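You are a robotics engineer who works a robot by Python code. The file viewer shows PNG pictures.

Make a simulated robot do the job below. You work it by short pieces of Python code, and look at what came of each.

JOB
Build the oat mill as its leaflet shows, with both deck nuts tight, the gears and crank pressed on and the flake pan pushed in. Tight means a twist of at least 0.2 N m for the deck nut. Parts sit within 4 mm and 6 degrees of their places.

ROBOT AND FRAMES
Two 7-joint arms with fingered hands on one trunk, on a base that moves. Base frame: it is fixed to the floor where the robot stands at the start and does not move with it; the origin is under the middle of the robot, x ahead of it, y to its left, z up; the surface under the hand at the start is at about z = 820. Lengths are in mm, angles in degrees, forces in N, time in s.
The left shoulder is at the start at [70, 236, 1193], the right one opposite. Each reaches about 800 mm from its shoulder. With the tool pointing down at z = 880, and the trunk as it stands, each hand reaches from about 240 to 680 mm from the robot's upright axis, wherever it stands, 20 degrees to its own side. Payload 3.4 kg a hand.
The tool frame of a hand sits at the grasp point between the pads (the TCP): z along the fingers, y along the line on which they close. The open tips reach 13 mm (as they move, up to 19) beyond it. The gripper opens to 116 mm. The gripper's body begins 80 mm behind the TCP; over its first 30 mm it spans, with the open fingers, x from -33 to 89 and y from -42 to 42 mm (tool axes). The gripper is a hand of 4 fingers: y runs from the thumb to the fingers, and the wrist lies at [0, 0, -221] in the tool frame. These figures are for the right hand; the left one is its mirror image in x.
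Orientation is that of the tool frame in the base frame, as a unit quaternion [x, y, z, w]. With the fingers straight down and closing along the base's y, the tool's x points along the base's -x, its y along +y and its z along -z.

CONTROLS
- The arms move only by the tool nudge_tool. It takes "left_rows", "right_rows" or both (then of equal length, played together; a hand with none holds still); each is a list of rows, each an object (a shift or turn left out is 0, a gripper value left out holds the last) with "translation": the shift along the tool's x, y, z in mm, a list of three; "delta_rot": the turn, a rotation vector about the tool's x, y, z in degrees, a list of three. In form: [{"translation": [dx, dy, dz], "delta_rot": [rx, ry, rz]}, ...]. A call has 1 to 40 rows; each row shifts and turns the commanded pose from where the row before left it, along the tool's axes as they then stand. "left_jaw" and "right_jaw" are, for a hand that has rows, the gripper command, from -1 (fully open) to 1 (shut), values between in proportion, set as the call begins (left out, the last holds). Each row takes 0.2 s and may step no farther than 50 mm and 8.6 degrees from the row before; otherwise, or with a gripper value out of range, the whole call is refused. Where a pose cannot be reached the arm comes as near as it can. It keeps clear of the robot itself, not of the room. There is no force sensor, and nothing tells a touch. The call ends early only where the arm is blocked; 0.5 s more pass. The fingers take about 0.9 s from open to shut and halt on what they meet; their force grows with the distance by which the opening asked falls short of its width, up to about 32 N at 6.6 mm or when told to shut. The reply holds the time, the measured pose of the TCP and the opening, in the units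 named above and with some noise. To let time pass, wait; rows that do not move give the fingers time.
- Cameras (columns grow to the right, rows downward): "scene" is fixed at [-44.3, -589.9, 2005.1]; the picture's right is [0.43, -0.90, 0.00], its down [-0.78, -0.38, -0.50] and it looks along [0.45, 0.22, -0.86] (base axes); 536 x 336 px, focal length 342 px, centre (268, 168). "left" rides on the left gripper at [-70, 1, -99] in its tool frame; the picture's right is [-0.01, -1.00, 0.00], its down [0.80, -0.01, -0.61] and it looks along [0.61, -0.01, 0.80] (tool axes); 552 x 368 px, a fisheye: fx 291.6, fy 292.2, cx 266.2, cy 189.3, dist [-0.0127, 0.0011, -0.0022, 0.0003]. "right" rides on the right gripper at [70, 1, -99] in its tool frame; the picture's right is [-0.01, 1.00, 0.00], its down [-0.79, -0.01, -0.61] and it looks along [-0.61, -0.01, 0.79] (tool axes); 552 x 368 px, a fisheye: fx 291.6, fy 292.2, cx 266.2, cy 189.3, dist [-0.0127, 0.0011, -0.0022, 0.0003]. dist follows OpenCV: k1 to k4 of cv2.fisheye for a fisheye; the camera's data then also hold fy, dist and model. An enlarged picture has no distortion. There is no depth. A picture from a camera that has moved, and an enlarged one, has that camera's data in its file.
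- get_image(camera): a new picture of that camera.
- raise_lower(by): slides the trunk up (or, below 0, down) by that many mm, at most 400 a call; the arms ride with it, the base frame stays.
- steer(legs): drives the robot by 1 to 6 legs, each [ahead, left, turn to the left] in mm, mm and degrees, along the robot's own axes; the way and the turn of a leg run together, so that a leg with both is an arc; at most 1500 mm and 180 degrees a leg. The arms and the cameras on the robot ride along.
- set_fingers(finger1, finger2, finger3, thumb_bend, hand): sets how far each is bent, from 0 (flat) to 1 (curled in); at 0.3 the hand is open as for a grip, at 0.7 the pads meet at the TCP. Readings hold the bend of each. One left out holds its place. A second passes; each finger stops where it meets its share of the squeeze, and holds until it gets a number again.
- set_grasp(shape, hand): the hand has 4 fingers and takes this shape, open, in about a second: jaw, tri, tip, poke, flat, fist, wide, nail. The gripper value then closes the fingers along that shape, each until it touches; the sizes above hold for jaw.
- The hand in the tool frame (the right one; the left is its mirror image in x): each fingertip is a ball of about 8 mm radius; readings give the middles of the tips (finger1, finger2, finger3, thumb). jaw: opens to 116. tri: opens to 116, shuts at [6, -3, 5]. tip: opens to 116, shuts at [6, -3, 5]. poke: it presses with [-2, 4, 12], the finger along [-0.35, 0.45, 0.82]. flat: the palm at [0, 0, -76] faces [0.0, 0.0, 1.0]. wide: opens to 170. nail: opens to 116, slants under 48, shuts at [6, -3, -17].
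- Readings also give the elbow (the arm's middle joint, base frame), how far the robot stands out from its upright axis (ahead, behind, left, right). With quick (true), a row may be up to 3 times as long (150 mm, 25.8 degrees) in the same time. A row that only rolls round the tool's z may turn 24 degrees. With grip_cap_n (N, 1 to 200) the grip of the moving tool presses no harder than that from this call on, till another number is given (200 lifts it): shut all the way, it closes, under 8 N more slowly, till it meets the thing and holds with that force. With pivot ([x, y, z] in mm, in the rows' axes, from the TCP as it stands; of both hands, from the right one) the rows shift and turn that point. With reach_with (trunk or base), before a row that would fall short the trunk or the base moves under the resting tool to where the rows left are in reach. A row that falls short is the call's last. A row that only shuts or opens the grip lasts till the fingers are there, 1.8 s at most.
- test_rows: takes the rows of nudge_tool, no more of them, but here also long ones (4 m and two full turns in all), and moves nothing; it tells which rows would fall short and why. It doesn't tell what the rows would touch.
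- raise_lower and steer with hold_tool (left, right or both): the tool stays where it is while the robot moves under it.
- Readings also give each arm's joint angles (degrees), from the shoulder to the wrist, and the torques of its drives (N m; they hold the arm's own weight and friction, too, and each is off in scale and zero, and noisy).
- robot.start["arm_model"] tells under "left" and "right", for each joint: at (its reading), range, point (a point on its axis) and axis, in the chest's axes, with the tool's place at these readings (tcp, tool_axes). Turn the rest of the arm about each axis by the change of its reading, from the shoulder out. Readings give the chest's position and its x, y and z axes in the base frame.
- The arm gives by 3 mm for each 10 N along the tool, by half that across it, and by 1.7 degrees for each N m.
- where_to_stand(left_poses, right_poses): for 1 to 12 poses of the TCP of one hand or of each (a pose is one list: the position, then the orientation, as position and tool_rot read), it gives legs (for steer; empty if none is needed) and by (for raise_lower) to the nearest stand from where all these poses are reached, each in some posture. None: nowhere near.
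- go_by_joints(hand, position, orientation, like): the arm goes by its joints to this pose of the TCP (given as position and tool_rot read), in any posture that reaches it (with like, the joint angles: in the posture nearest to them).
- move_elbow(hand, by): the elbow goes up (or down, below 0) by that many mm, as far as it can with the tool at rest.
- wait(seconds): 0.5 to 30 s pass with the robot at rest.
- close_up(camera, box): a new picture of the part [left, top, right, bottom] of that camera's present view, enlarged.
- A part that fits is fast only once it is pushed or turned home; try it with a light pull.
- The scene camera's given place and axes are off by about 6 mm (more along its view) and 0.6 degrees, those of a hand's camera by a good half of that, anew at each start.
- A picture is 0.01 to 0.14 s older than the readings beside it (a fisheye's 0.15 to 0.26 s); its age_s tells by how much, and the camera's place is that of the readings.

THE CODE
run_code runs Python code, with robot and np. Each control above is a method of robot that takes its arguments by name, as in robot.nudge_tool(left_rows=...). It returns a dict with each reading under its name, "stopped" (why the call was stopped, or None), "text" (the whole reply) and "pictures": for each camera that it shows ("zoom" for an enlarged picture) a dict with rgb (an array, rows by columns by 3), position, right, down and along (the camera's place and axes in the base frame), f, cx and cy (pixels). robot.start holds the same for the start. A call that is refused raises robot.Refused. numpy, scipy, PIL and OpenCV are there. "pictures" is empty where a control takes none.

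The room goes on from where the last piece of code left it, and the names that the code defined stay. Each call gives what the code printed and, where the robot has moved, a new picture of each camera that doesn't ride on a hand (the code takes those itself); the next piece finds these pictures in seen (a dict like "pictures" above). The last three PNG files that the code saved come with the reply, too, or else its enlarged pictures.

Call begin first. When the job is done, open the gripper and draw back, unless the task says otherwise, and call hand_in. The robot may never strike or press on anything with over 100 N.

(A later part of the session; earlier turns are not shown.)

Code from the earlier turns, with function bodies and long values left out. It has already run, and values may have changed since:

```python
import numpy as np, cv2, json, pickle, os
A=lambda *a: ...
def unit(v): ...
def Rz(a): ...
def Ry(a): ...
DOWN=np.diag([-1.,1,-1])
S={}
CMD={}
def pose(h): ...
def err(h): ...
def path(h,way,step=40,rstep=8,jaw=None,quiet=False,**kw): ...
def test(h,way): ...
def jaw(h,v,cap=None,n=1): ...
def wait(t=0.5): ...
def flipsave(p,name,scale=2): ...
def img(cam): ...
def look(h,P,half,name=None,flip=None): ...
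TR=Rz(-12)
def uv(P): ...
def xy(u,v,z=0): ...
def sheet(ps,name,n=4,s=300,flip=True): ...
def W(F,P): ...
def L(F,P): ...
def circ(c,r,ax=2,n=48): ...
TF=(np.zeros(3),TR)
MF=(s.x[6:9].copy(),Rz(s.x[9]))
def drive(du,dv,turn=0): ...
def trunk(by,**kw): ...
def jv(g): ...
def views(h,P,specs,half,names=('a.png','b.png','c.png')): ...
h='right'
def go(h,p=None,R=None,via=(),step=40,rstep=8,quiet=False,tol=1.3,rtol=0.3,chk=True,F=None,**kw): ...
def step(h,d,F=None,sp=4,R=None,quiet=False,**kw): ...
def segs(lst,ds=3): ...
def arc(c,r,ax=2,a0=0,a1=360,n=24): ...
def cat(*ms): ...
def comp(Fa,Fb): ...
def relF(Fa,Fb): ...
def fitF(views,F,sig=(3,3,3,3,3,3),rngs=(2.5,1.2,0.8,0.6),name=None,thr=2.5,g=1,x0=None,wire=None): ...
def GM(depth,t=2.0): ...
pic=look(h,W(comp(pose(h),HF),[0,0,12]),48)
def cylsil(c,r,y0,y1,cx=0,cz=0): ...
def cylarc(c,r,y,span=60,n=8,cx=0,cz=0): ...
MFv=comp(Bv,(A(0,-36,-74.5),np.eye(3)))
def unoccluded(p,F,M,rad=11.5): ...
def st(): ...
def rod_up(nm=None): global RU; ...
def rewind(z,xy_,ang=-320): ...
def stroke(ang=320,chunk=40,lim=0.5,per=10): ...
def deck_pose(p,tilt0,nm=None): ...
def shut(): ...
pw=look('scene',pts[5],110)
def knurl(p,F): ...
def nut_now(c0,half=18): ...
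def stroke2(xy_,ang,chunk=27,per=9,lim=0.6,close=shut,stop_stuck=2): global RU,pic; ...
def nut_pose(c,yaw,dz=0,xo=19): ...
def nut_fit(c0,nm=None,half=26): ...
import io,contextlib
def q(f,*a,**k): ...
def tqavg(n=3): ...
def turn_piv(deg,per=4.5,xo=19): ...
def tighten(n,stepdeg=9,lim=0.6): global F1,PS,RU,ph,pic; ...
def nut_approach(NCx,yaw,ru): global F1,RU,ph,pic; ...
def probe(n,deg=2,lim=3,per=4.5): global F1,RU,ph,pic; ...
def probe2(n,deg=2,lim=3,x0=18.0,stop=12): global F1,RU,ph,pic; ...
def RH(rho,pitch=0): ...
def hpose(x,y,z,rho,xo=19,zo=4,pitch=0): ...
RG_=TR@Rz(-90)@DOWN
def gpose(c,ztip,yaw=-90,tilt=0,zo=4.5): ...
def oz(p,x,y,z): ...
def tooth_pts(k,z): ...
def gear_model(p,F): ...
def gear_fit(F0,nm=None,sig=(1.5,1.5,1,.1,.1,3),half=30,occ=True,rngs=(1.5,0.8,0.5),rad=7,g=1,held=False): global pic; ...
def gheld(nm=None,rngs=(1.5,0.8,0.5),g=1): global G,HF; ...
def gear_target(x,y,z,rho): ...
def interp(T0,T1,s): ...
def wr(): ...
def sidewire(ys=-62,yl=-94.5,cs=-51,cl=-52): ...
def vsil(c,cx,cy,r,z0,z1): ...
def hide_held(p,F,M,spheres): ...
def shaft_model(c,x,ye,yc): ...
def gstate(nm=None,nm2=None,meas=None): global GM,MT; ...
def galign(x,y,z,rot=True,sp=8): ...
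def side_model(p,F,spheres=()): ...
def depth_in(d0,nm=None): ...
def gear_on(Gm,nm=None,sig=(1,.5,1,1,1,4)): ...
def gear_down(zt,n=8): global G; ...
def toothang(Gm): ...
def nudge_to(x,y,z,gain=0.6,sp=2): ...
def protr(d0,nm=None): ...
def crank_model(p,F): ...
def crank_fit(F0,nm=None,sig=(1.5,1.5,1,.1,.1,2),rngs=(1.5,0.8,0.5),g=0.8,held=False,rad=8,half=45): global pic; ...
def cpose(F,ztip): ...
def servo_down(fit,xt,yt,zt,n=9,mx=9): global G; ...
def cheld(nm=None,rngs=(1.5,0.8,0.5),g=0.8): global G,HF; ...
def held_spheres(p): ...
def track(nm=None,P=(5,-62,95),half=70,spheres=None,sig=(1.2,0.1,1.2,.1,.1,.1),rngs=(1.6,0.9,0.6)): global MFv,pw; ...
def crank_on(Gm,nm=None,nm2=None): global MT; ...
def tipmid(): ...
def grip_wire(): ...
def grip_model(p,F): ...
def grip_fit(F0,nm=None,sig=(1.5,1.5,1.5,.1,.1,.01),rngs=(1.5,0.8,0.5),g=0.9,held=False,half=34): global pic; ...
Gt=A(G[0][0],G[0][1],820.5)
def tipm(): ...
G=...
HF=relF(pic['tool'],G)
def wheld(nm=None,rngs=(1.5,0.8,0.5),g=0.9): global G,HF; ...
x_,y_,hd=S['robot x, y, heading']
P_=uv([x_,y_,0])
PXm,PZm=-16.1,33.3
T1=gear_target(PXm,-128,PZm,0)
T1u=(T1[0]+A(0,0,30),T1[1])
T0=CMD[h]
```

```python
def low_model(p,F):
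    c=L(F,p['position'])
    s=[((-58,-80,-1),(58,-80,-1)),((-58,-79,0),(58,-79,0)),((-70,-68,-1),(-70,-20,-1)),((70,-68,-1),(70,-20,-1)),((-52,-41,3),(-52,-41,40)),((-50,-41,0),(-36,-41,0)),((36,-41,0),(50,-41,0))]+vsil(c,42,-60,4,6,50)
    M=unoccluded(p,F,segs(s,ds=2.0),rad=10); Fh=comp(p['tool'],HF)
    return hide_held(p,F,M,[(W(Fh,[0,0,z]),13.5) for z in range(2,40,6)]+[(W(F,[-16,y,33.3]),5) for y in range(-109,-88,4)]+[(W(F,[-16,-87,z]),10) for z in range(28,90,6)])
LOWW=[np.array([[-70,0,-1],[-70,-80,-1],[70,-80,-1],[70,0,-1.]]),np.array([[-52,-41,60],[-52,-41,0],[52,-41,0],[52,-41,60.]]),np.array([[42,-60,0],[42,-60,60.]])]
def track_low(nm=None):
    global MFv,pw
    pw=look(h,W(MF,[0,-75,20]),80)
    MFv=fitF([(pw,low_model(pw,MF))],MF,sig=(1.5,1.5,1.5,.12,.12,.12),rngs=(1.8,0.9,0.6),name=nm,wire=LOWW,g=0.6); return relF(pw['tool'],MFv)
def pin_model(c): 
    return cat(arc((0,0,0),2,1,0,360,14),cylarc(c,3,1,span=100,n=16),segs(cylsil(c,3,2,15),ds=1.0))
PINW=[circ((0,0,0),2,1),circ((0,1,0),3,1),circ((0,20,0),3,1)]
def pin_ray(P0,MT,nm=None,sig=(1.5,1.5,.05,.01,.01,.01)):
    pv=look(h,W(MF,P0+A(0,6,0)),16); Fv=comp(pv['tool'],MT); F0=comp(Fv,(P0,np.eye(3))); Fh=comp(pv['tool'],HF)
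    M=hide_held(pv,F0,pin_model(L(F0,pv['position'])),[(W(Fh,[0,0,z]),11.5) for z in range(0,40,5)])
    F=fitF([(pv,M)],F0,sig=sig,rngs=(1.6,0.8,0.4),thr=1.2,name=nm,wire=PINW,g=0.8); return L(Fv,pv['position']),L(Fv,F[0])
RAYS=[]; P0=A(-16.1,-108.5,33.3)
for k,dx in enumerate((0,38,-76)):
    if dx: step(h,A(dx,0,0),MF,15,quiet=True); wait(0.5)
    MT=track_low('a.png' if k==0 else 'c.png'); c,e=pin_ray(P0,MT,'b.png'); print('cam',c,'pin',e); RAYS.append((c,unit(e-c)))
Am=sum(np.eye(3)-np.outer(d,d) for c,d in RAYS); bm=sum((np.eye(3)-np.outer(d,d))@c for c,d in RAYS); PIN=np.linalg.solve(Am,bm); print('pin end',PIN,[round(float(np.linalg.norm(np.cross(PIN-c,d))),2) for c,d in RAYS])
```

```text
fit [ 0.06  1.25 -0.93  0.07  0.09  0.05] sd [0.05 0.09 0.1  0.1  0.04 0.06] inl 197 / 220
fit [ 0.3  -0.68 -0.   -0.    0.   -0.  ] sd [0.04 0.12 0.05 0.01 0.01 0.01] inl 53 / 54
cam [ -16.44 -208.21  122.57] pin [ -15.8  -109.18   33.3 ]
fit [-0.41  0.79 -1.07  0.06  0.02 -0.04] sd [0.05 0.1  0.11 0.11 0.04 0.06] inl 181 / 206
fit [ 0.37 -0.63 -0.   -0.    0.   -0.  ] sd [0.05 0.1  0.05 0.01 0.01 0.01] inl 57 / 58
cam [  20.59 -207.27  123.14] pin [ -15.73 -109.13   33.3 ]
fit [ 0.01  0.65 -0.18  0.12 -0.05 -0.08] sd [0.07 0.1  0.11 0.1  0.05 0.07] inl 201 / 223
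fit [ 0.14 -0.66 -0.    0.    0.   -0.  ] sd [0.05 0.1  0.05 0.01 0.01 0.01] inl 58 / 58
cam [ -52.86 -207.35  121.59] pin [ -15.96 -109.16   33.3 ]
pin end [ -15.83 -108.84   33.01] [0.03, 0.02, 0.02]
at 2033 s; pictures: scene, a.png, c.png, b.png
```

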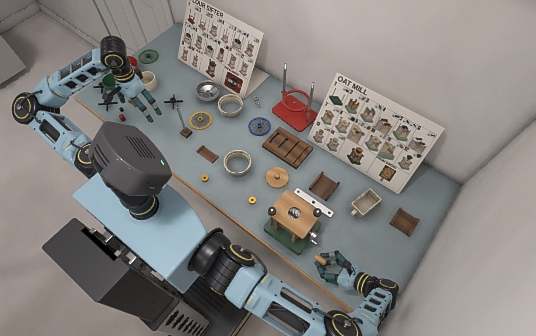

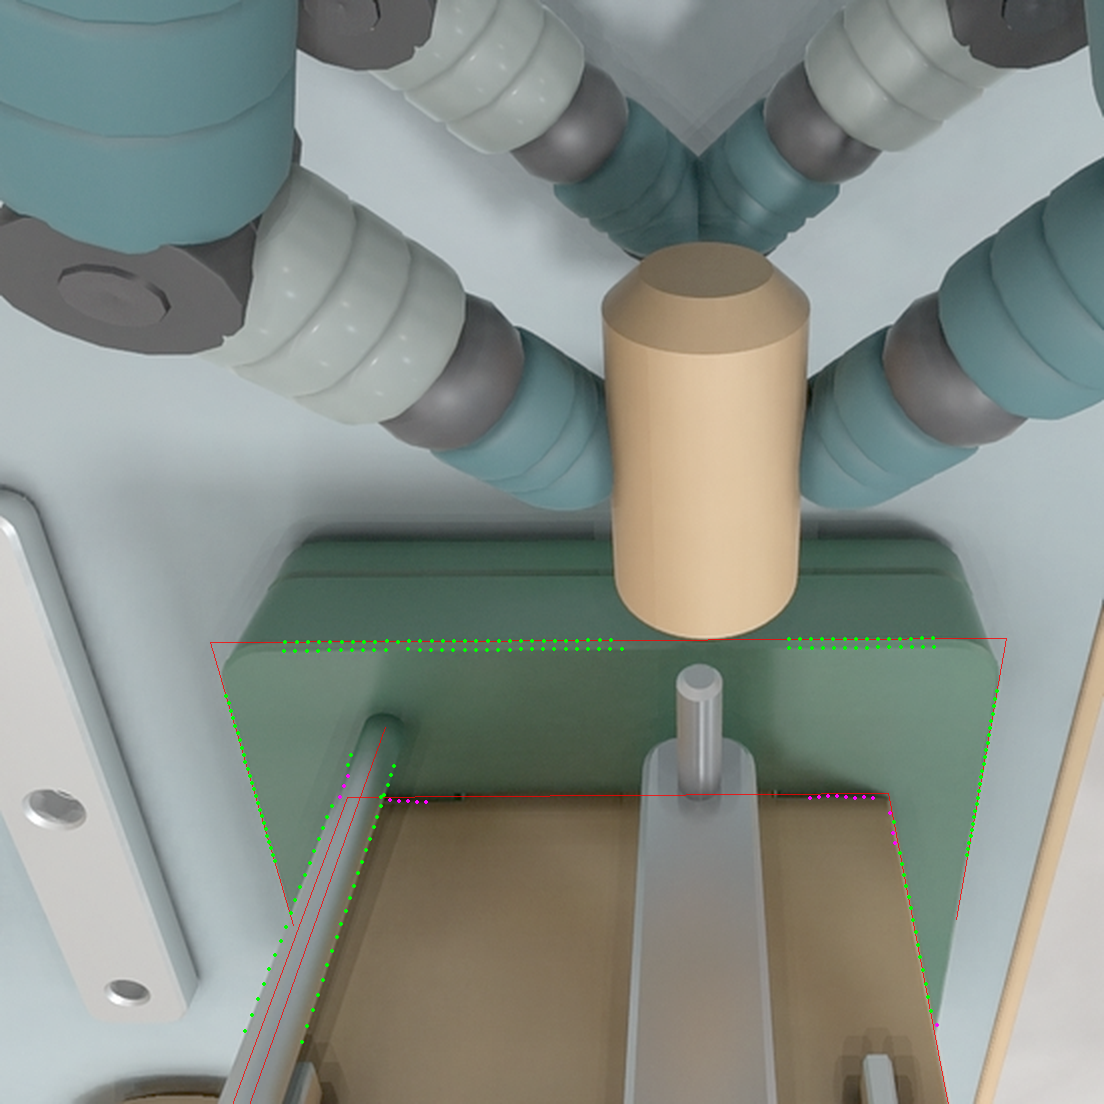

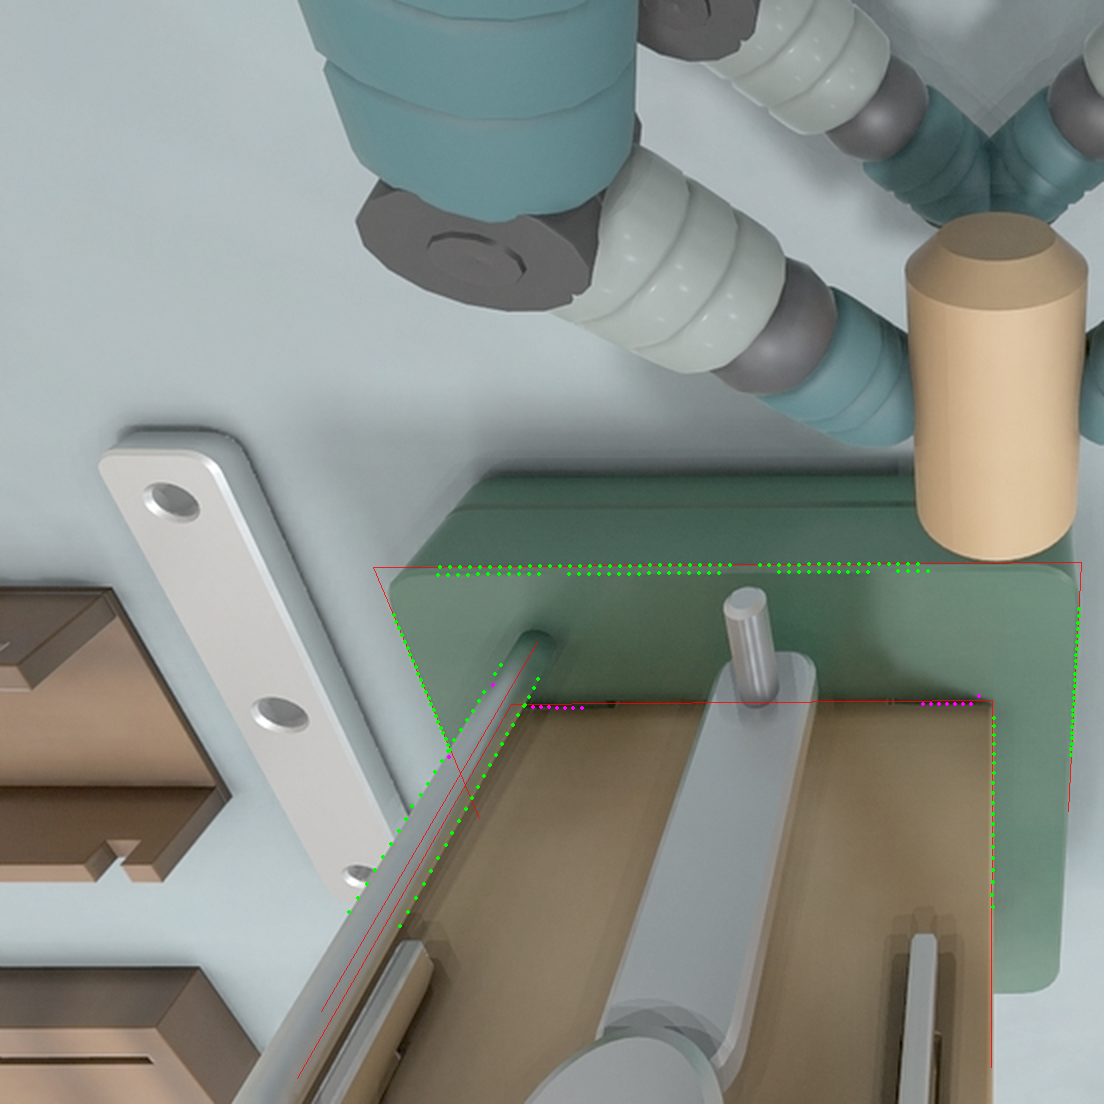

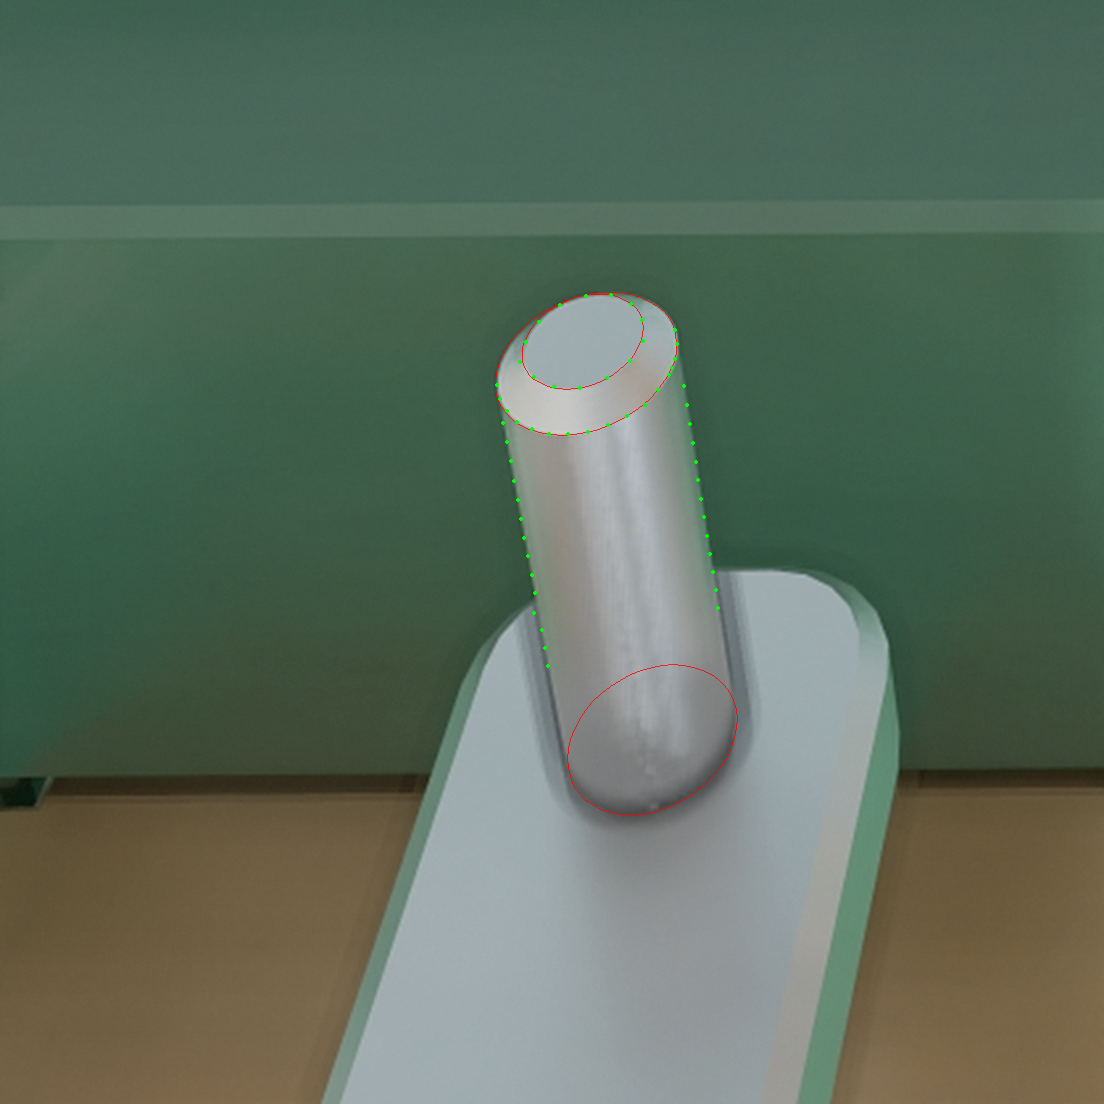

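```python
def wstate(nm=None,nm2=None):
    global GM,MT
    q(wheld,nm2); MT=q(track_low,nm); GM=relF(MT,HF); ax=GM[1][:,2]
    print('part at',GM[0].round(2),'axis lean x,z',np.degrees(np.arcsin(ax[[0,2]])).round(1),'pinch in part',L(HF,tipm()).round(1),'err',err(h)[0]@MF[1])
PXm,PZm=PIN[0],PIN[2]
step(h,A(38,0,0),MF,15,quiet=True); wstate()
galign(PXm,-116,PZm,rot=True); wstate()
for k in range(7):
    nudge_to(PXm,-111.8,PZm,0.55); wstate()
    if np.hypot(GM[0][0]-PXm,GM[0][2]-PZm)<0.55: break
if np.hypot(GM[0][0]-PXm,GM[0][2]-PZm)<0.6:
    for y in(-108,-105,-102):
        nudge_to(PXm,y,PZm,0.4); wstate('a.png','b.png')
        if -(err(h)[0]@MF[1])[1]>2.2 or abs(GM[1][2,2])>0.08: break
```

```text
part at [ -15.94 -126.96   34.72] axis lean x,z [-0.1 -0.1] pinch in part [ 0.5  0.2 17.3] err [-0.52  1.93 -0.39]
part at [ -16.62 -118.04   32.26] axis lean x,z [ 0.1 -0.2] pinch in part [ 0.4  0.1 17.3] err [-0.8   0.57 -0.66]
part at [ -16.04 -110.7    33.09] axis lean x,z [ 0.  -0.1] pinch in part [ 0.4  0.1 17.3] err [-0.72  0.77 -0.07]
part at [ -16.   -107.58   32.72] axis lean x,z [ 0.1 -0.2] pinch in part [ 0.4  0.1 17.3] err [-1.35  1.22 -0.34]
part at [ -16.92 -106.13   33.23] axis lean x,z [-0.1  0.4] pinch in part [ 0.4  0.1 17.3] err [-1.96  0.26 -0.75]
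part at [ -16.15 -102.18   33.27] axis lean x,z [0.  0.3] pinch in part [ 0.4  0.1 17.3] err [-1.29  0.65  0.53]
at 2039 s; pictures: scene, b.png, a.png
```

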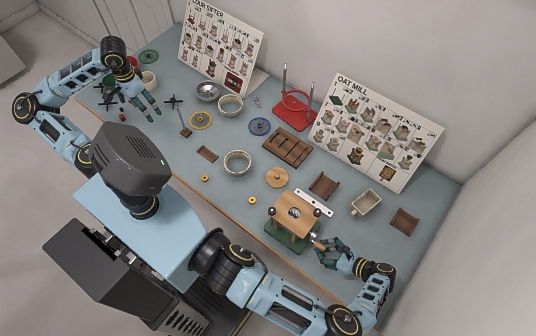

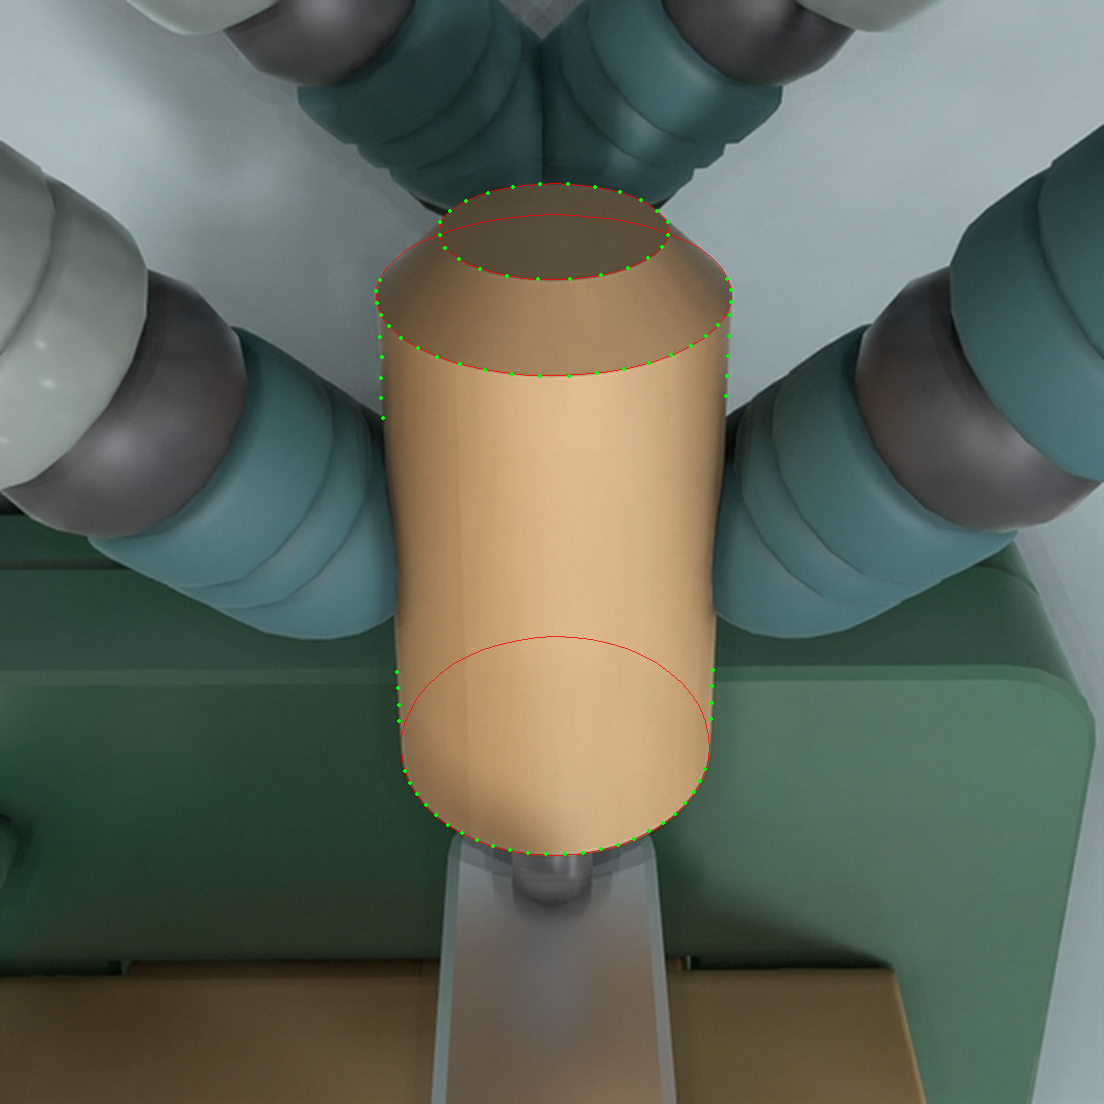

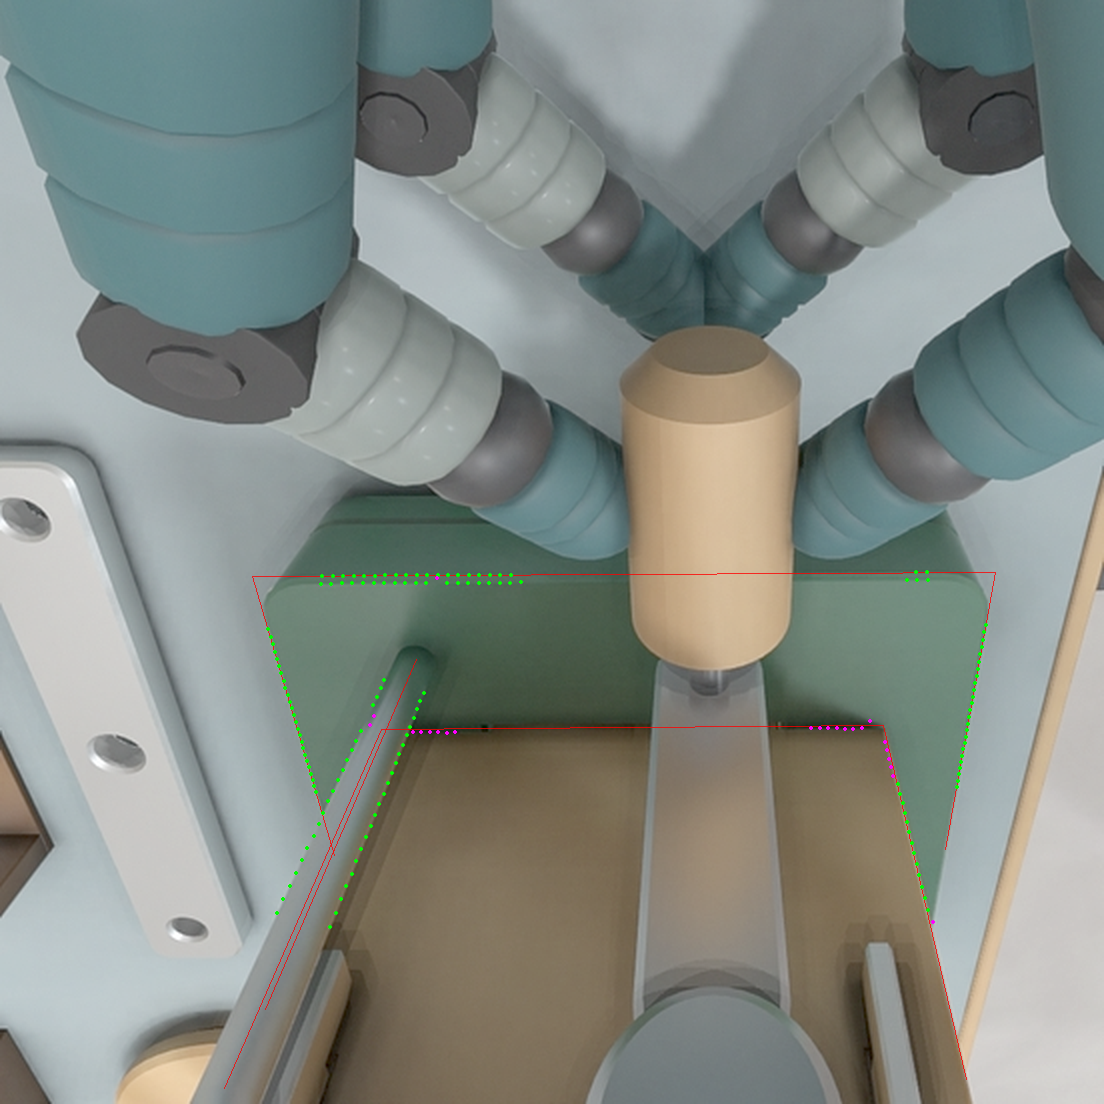

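```python
PS=[]
for i in range(12):
    dy=3 if GM[0][1]<-94 else 1.8
    nudge_to(PXm,GM[0][1]+dy,PZm,0.4) if GM[0][1]<-92 else path(h,[(CMD[h][0]+MF[1]@A(0,dy,0),None)],step=2,quiet=True)
    wait(0.5); wstate('a.png','b.png'); PS.append(pic); lag=-(err(h)[0]@MF[1])[1]; print('   lag',round(lag,1),'tq',S['right_joint torques'])
    if lag>4 or GM[0][1]>-82 or L(HF,tipm())[2]<14.5: break
sheet(PS[-4:],'c.png',n=2,s=550)
```

```text
part at [-15.83 -98.04  33.31] axis lean x,z [0.1 0.3] pinch in part [ 0.4  0.1 17.3] err [-1.96  0.81  0.54]
   lag -0.8 tq [4.14, 6.92, 4.39, -0.76, 0.65, -0.58, 0.15]
part at [-15.73 -94.72  33.02] axis lean x,z [ 0.1 -0.2] pinch in part [ 0.4  0.1 17.3] err [-2.64  1.14  0.25]
   lag -1.1 tq [4.15, 7.02, 4.36, -0.67, 0.6, -0.54, 0.19]
part at [-15.94 -92.89  32.97] axis lean x,z [0.  1.3] pinch in part [ 0.3  0.1 17.3] err [-1.09 -1.25  1.06]
   lag 1.2 tq [4.21, 6.94, 4.5, -0.23, 0.74, -0.67, 0.15]
part at [-15.94 -92.03  32.66] axis lean x,z [0.1 2.5] pinch in part [ 0.1  0.1 17.2] err [-1.83 -1.66  0.84]
   lag 1.7 tq [4.66, 6.45, 4.76, -0.04, 0.91, -0.79, 0.15]
part at [-15.92 -89.96  32.74] axis lean x,z [0.1 2.5] pinch in part [ 0.1  0.  17.1] err [-1.66 -1.06  0.69]
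   lag 1.1 tq [4.38, 6.51, 4.85, 0.09, 1.02, -0.89, 0.15]
part at [-16.04 -88.79  33.21] axis lean x,z [0.2 0.9] pinch in part [ 0.1  0.  17.1] err [-1.04 -1.41  0.89]
   lag 1.4 tq [4.6, 6.68, 4.99, 0.24, 0.97, -0.86, 0.16]
part at [-15.33 -87.32  33.03] axis lean x,z [-0.2 -0.1] pinch in part [-0.  -0.1 16.7] err [-1.13 -0.78  1.09]
   lag 0.8 tq [4.41, 6.43, 5.04, 1.2, 1.16, -1.14, 0.15]
part at [-15.54 -87.39  32.86] axis lean x,z [-0.2 -0.2] pinch in part [ 0.  -0.  16.5] err [-1.11 -2.16  0.89]
   lag 2.2 tq [4.41, 5.48, 4.97, 1.94, 1.3, -1.12, 0.16]
part at [-15.16 -86.87  32.59] axis lean x,z [ 0.1 -0.6] pinch in part [ 0.2  0.  16.1] err [-1.72 -3.48 -1.21]
   lag 3.5 tq [4.1, 4.72, 4.71, 2.79, 1.19, -1.0, 0.16]
part at [-15.05 -86.54  32.24] axis lean x,z [ 0.1 -1.1] pinch in part [ 0.7 -0.1 15.5] err [-1.18 -4.45 -0.51]
   lag 4.5 tq [4.43, 4.02, 4.55, 4.22, 1.55, -1.42, 0.16]
at 2050 s; pictures: scene, b.png, a.png, c.png
```

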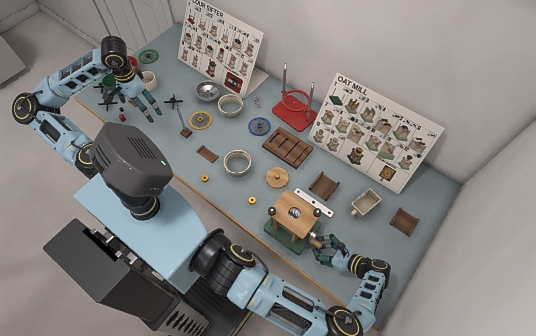

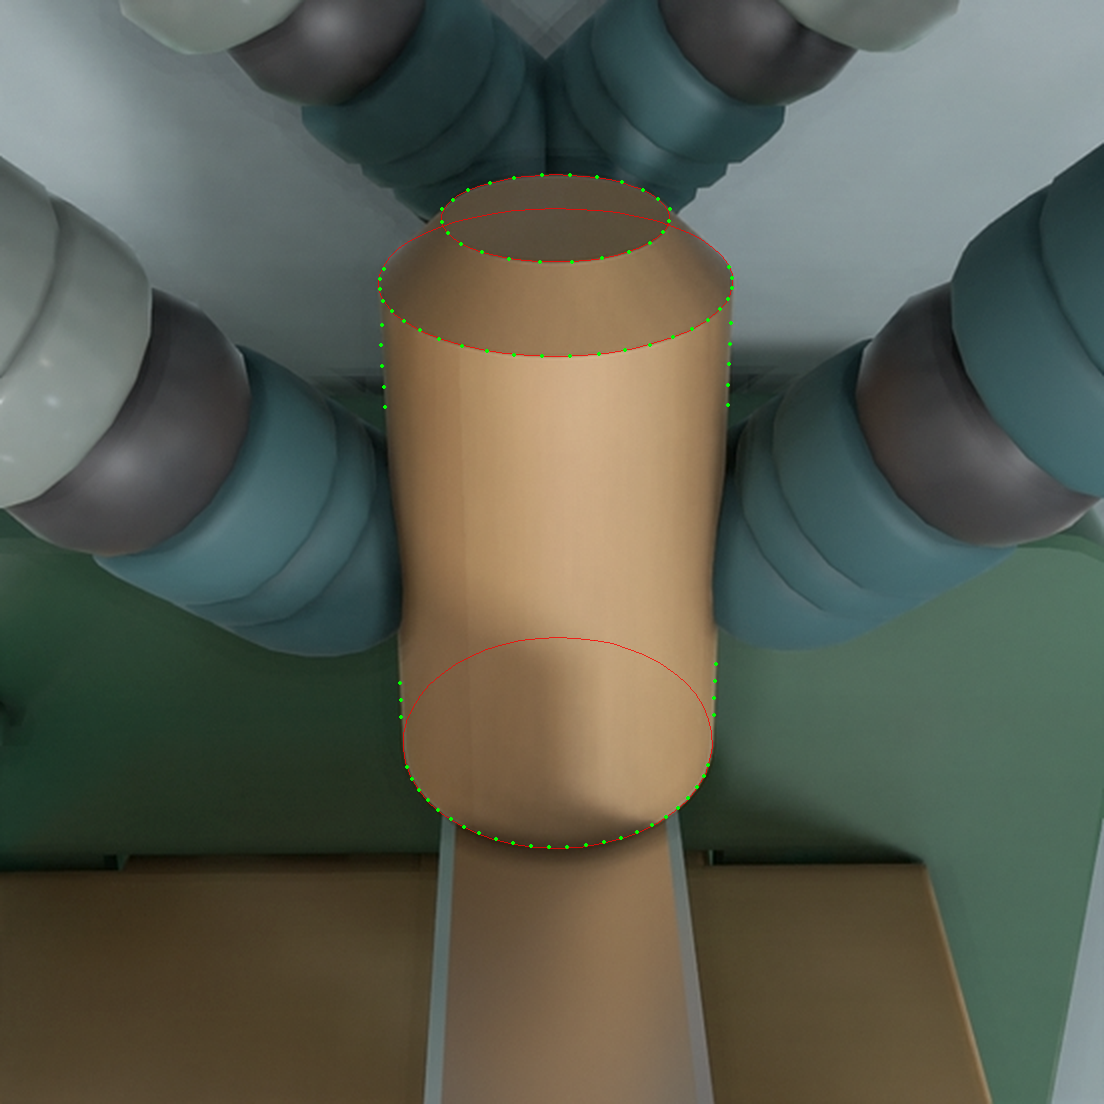

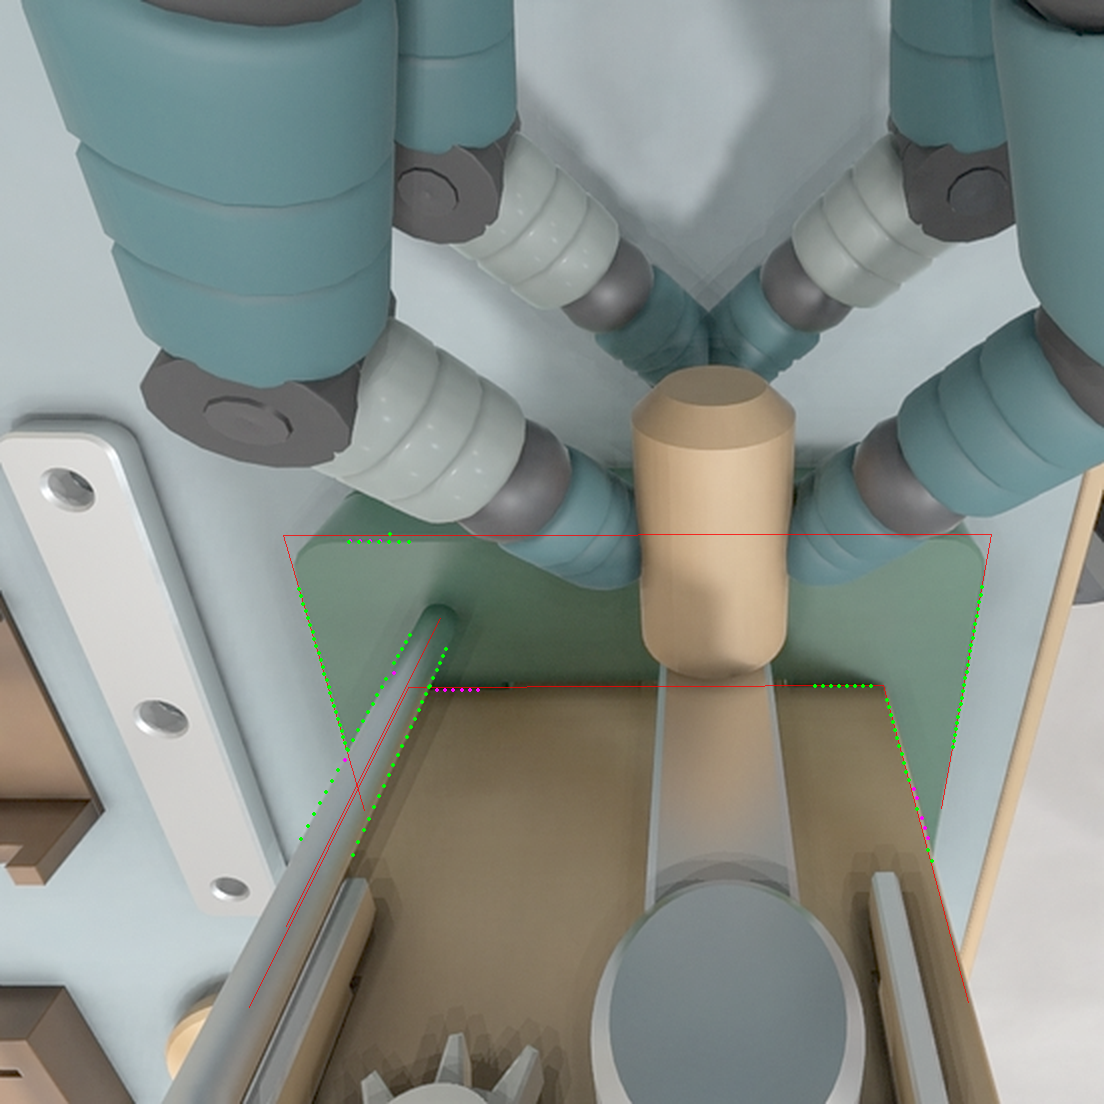

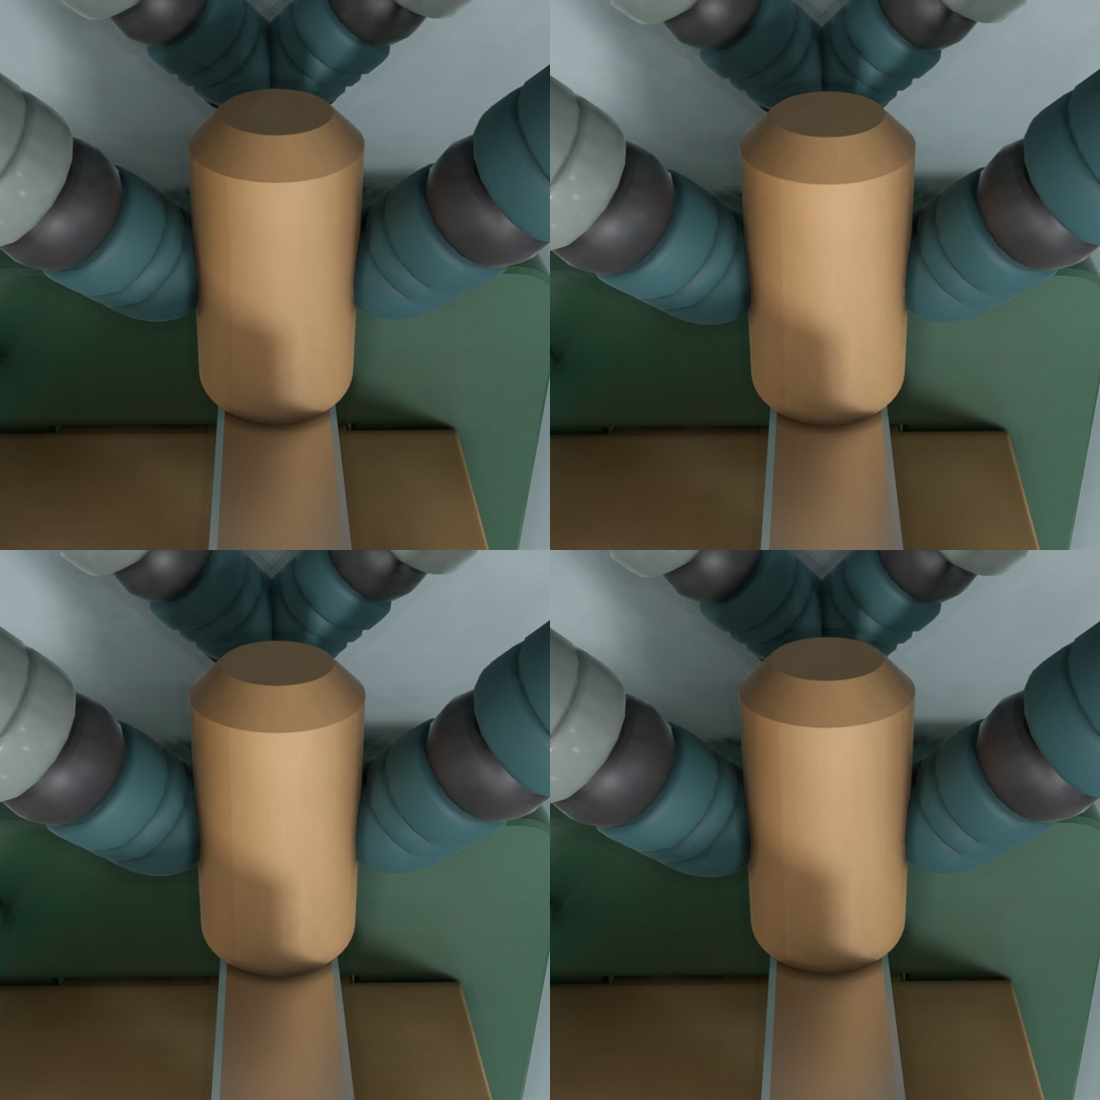

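```python
path(h,[(CMD[h][0]+MF[1]@A(0,-5,0),None)],step=2,quiet=True); wait(0.5); wstate(); PS=[pic]
for i in range(6):
    path(h,[(CMD[h][0]+MF[1]@A(0,-1.7,0),None)],step=2,quiet=True); wait(0.5)
    wstate('a.png'); PS.append(pic); lag=-(err(h)[0]@MF[1])[1]; print('   lag',round(lag,1),'tq',S['right_joint torques'])
    if lag<-2.3 or GM[0][1]<-94: break
sheet(PS[-4:],'c.png',n=2,s=550)
```

```text
part at [-15.2  -86.99  32.66] axis lean x,z [ 0.1 -0.5] pinch in part [ 0.6 -0.2 16.2] err [-1.8  -0.4  -0.81]
part at [-15.   -87.36  32.9 ] axis lean x,z [ 0.1 -0.1] pinch in part [ 0.5 -0.1 16.7] err [-0.44  0.66  0.59]
   lag -0.7 tq [4.69, 6.47, 4.71, 0.04, 0.91, -0.69, 0.13]
part at [-14.46 -88.57  33.6 ] axis lean x,z [0.2 0.3] pinch in part [ 0.6 -0.2 16.9] err [-1.07 -1.03  0.49]
   lag 1.0 tq [4.47, 7.2, 4.95, -0.67, 0.78, -0.64, 0.17]
part at [-14.27 -89.37  33.67] axis lean x,z [0.2 0.3] pinch in part [ 0.5 -0.1 16.9] err [0.1  0.91 1.59]
   lag -0.9 tq [4.39, 7.28, 4.79, -0.88, 0.77, -0.59, 0.18]
part at [-14.3  -90.91  33.88] axis lean x,z [0.3 0.4] pinch in part [ 0.6 -0.2 17. ] err [0.41 0.12 1.79]
   lag -0.1 tq [4.23, 7.66, 4.87, -1.0, 0.67, -0.6, 0.17]
part at [-14.93 -91.86  34.12] axis lean x,z [0.2 0.4] pinch in part [ 0.7 -0.2 17.4] err [-0.9   1.24  2.29]
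   lag -1.2 tq [4.31, 8.26, 4.6, -1.99, 0.46, -0.52, 0.16]
part at [-14.61 -92.19  34.04] axis lean x,z [0.3 0.5] pinch in part [ 0.8 -0.2 17.8] err [-1.29  2.35  1.39]
   lag -2.4 tq [3.72, 9.27, 4.64, -2.57, 0.3, -0.34, 0.17]
at 2061 s; pictures: scene, a.png, c.png
```

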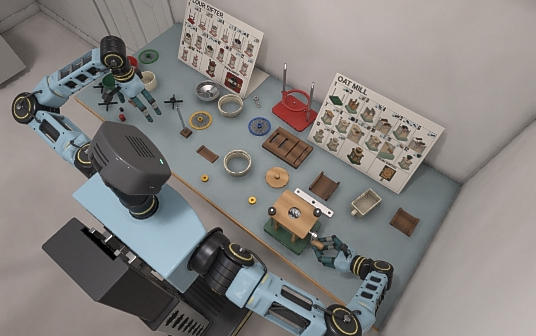

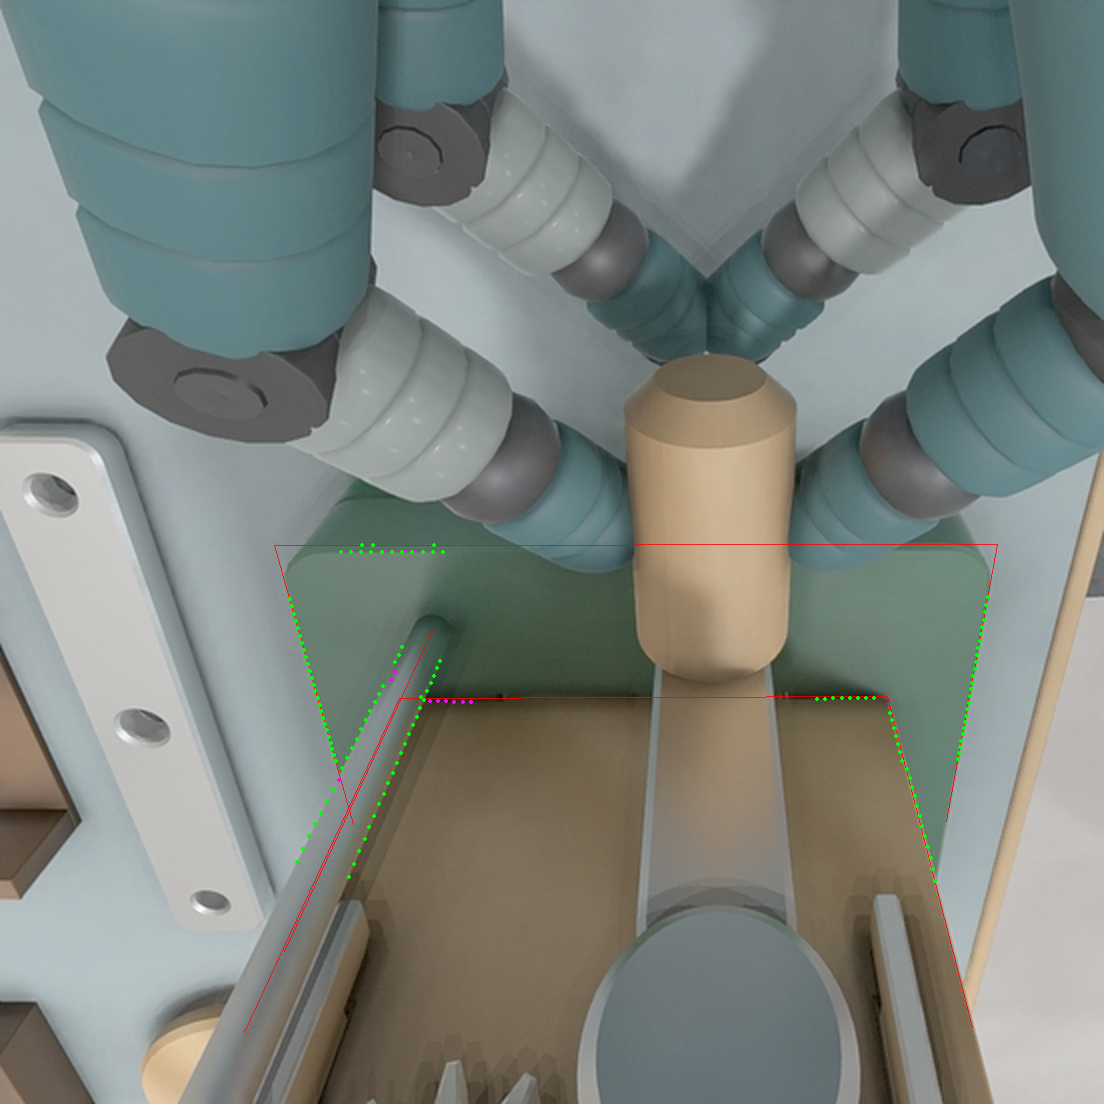

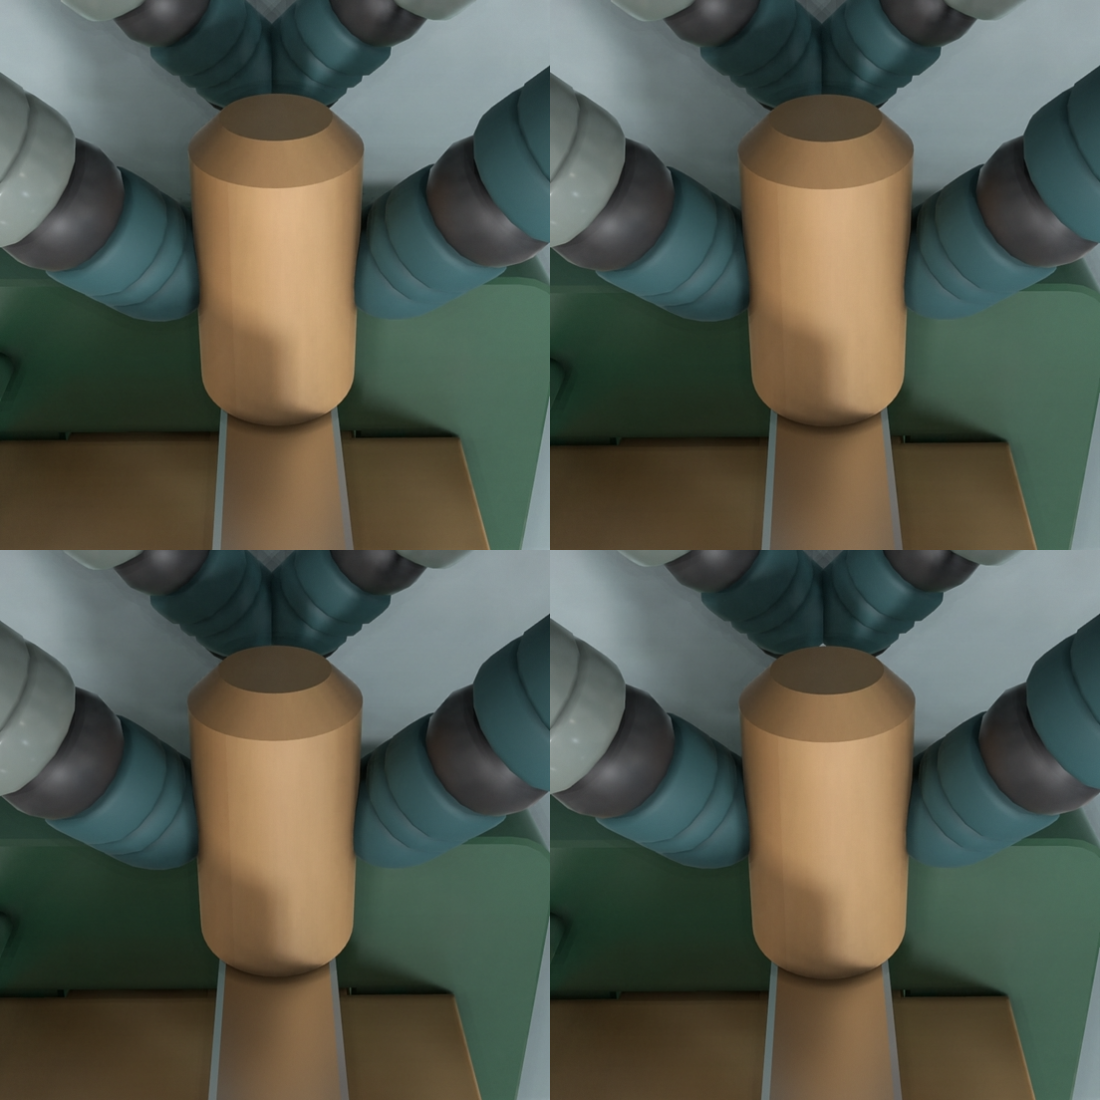

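```python
path(h,[(CMD[h][0]+MF[1]@A(-1.2,5.2,-0.3),None)],step=2,quiet=True); wait(0.5); wstate()
jaw(h,jv(50),cap=200); wait(0.5); wstate('a.png')
step(h,A(0,-12,20),MF,6,quiet=True); step(h,A(0,-8,60),MF,12)
T0=CMD[h]; TD=(xy(475,-570,1010),RG_)
for s in (0.5,1.0): go(h,*interp(T0,TD,s),rstep=6,quiet=True); wr()
jaw(h,-1)
V=views(h,W(MF,[-10,-85,60]),[(55,30,235)],70,names=('b.png',))
```

```text
part at [-16.41 -91.58  33.05] axis lean x,z [-0.2  0. ] pinch in part [ 0.6 -0.2 16.7] err [-1.47 -0.58 -0.11]
right gap 49.9 tips [[18.7, 33.7, 5.8], [-19.4, 31.9, 5.1], [-18.8, -33.5, 5.8], [19.4, -32.4, 3.7]]
part at [-16.19 -91.23  33.  ] axis lean x,z [-0.3 -0.1] pinch in part [-0.2  0.7 15.9] err [-1.55 -0.19  0.29]
right at [ -15.31 -140.13   98.91] err [-0.09 -0.71  2.59] rot [0.31 0.16 0.11] gap 49.9
wrist [ 464.08 -666.84 1168.29] elbow [ 167.91 -675.96 1239.6 ] chest 1201.9
wrist [ 473.63 -571.3  1231.7 ] elbow [ 186.75 -679.93 1222.  ] chest 1201.9
right gap 115.4 tips [[18.7, 65.3, 5.0], [-19.1, 65.4, 5.0], [-18.4, -64.7, 4.9], [18.9, -64.9, 5.1]]
right at [ 418.47 -542.65 1007.8 ] err [ 0.64  0.78 -0.57] rot [ 0.17 -0.25  0.28] gap 115.4 q [  70  124  -77  131  121  -60 -147] elb [  53. -645. 1251.]
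at 2083 s; pictures: scene, a.png, b.png
```

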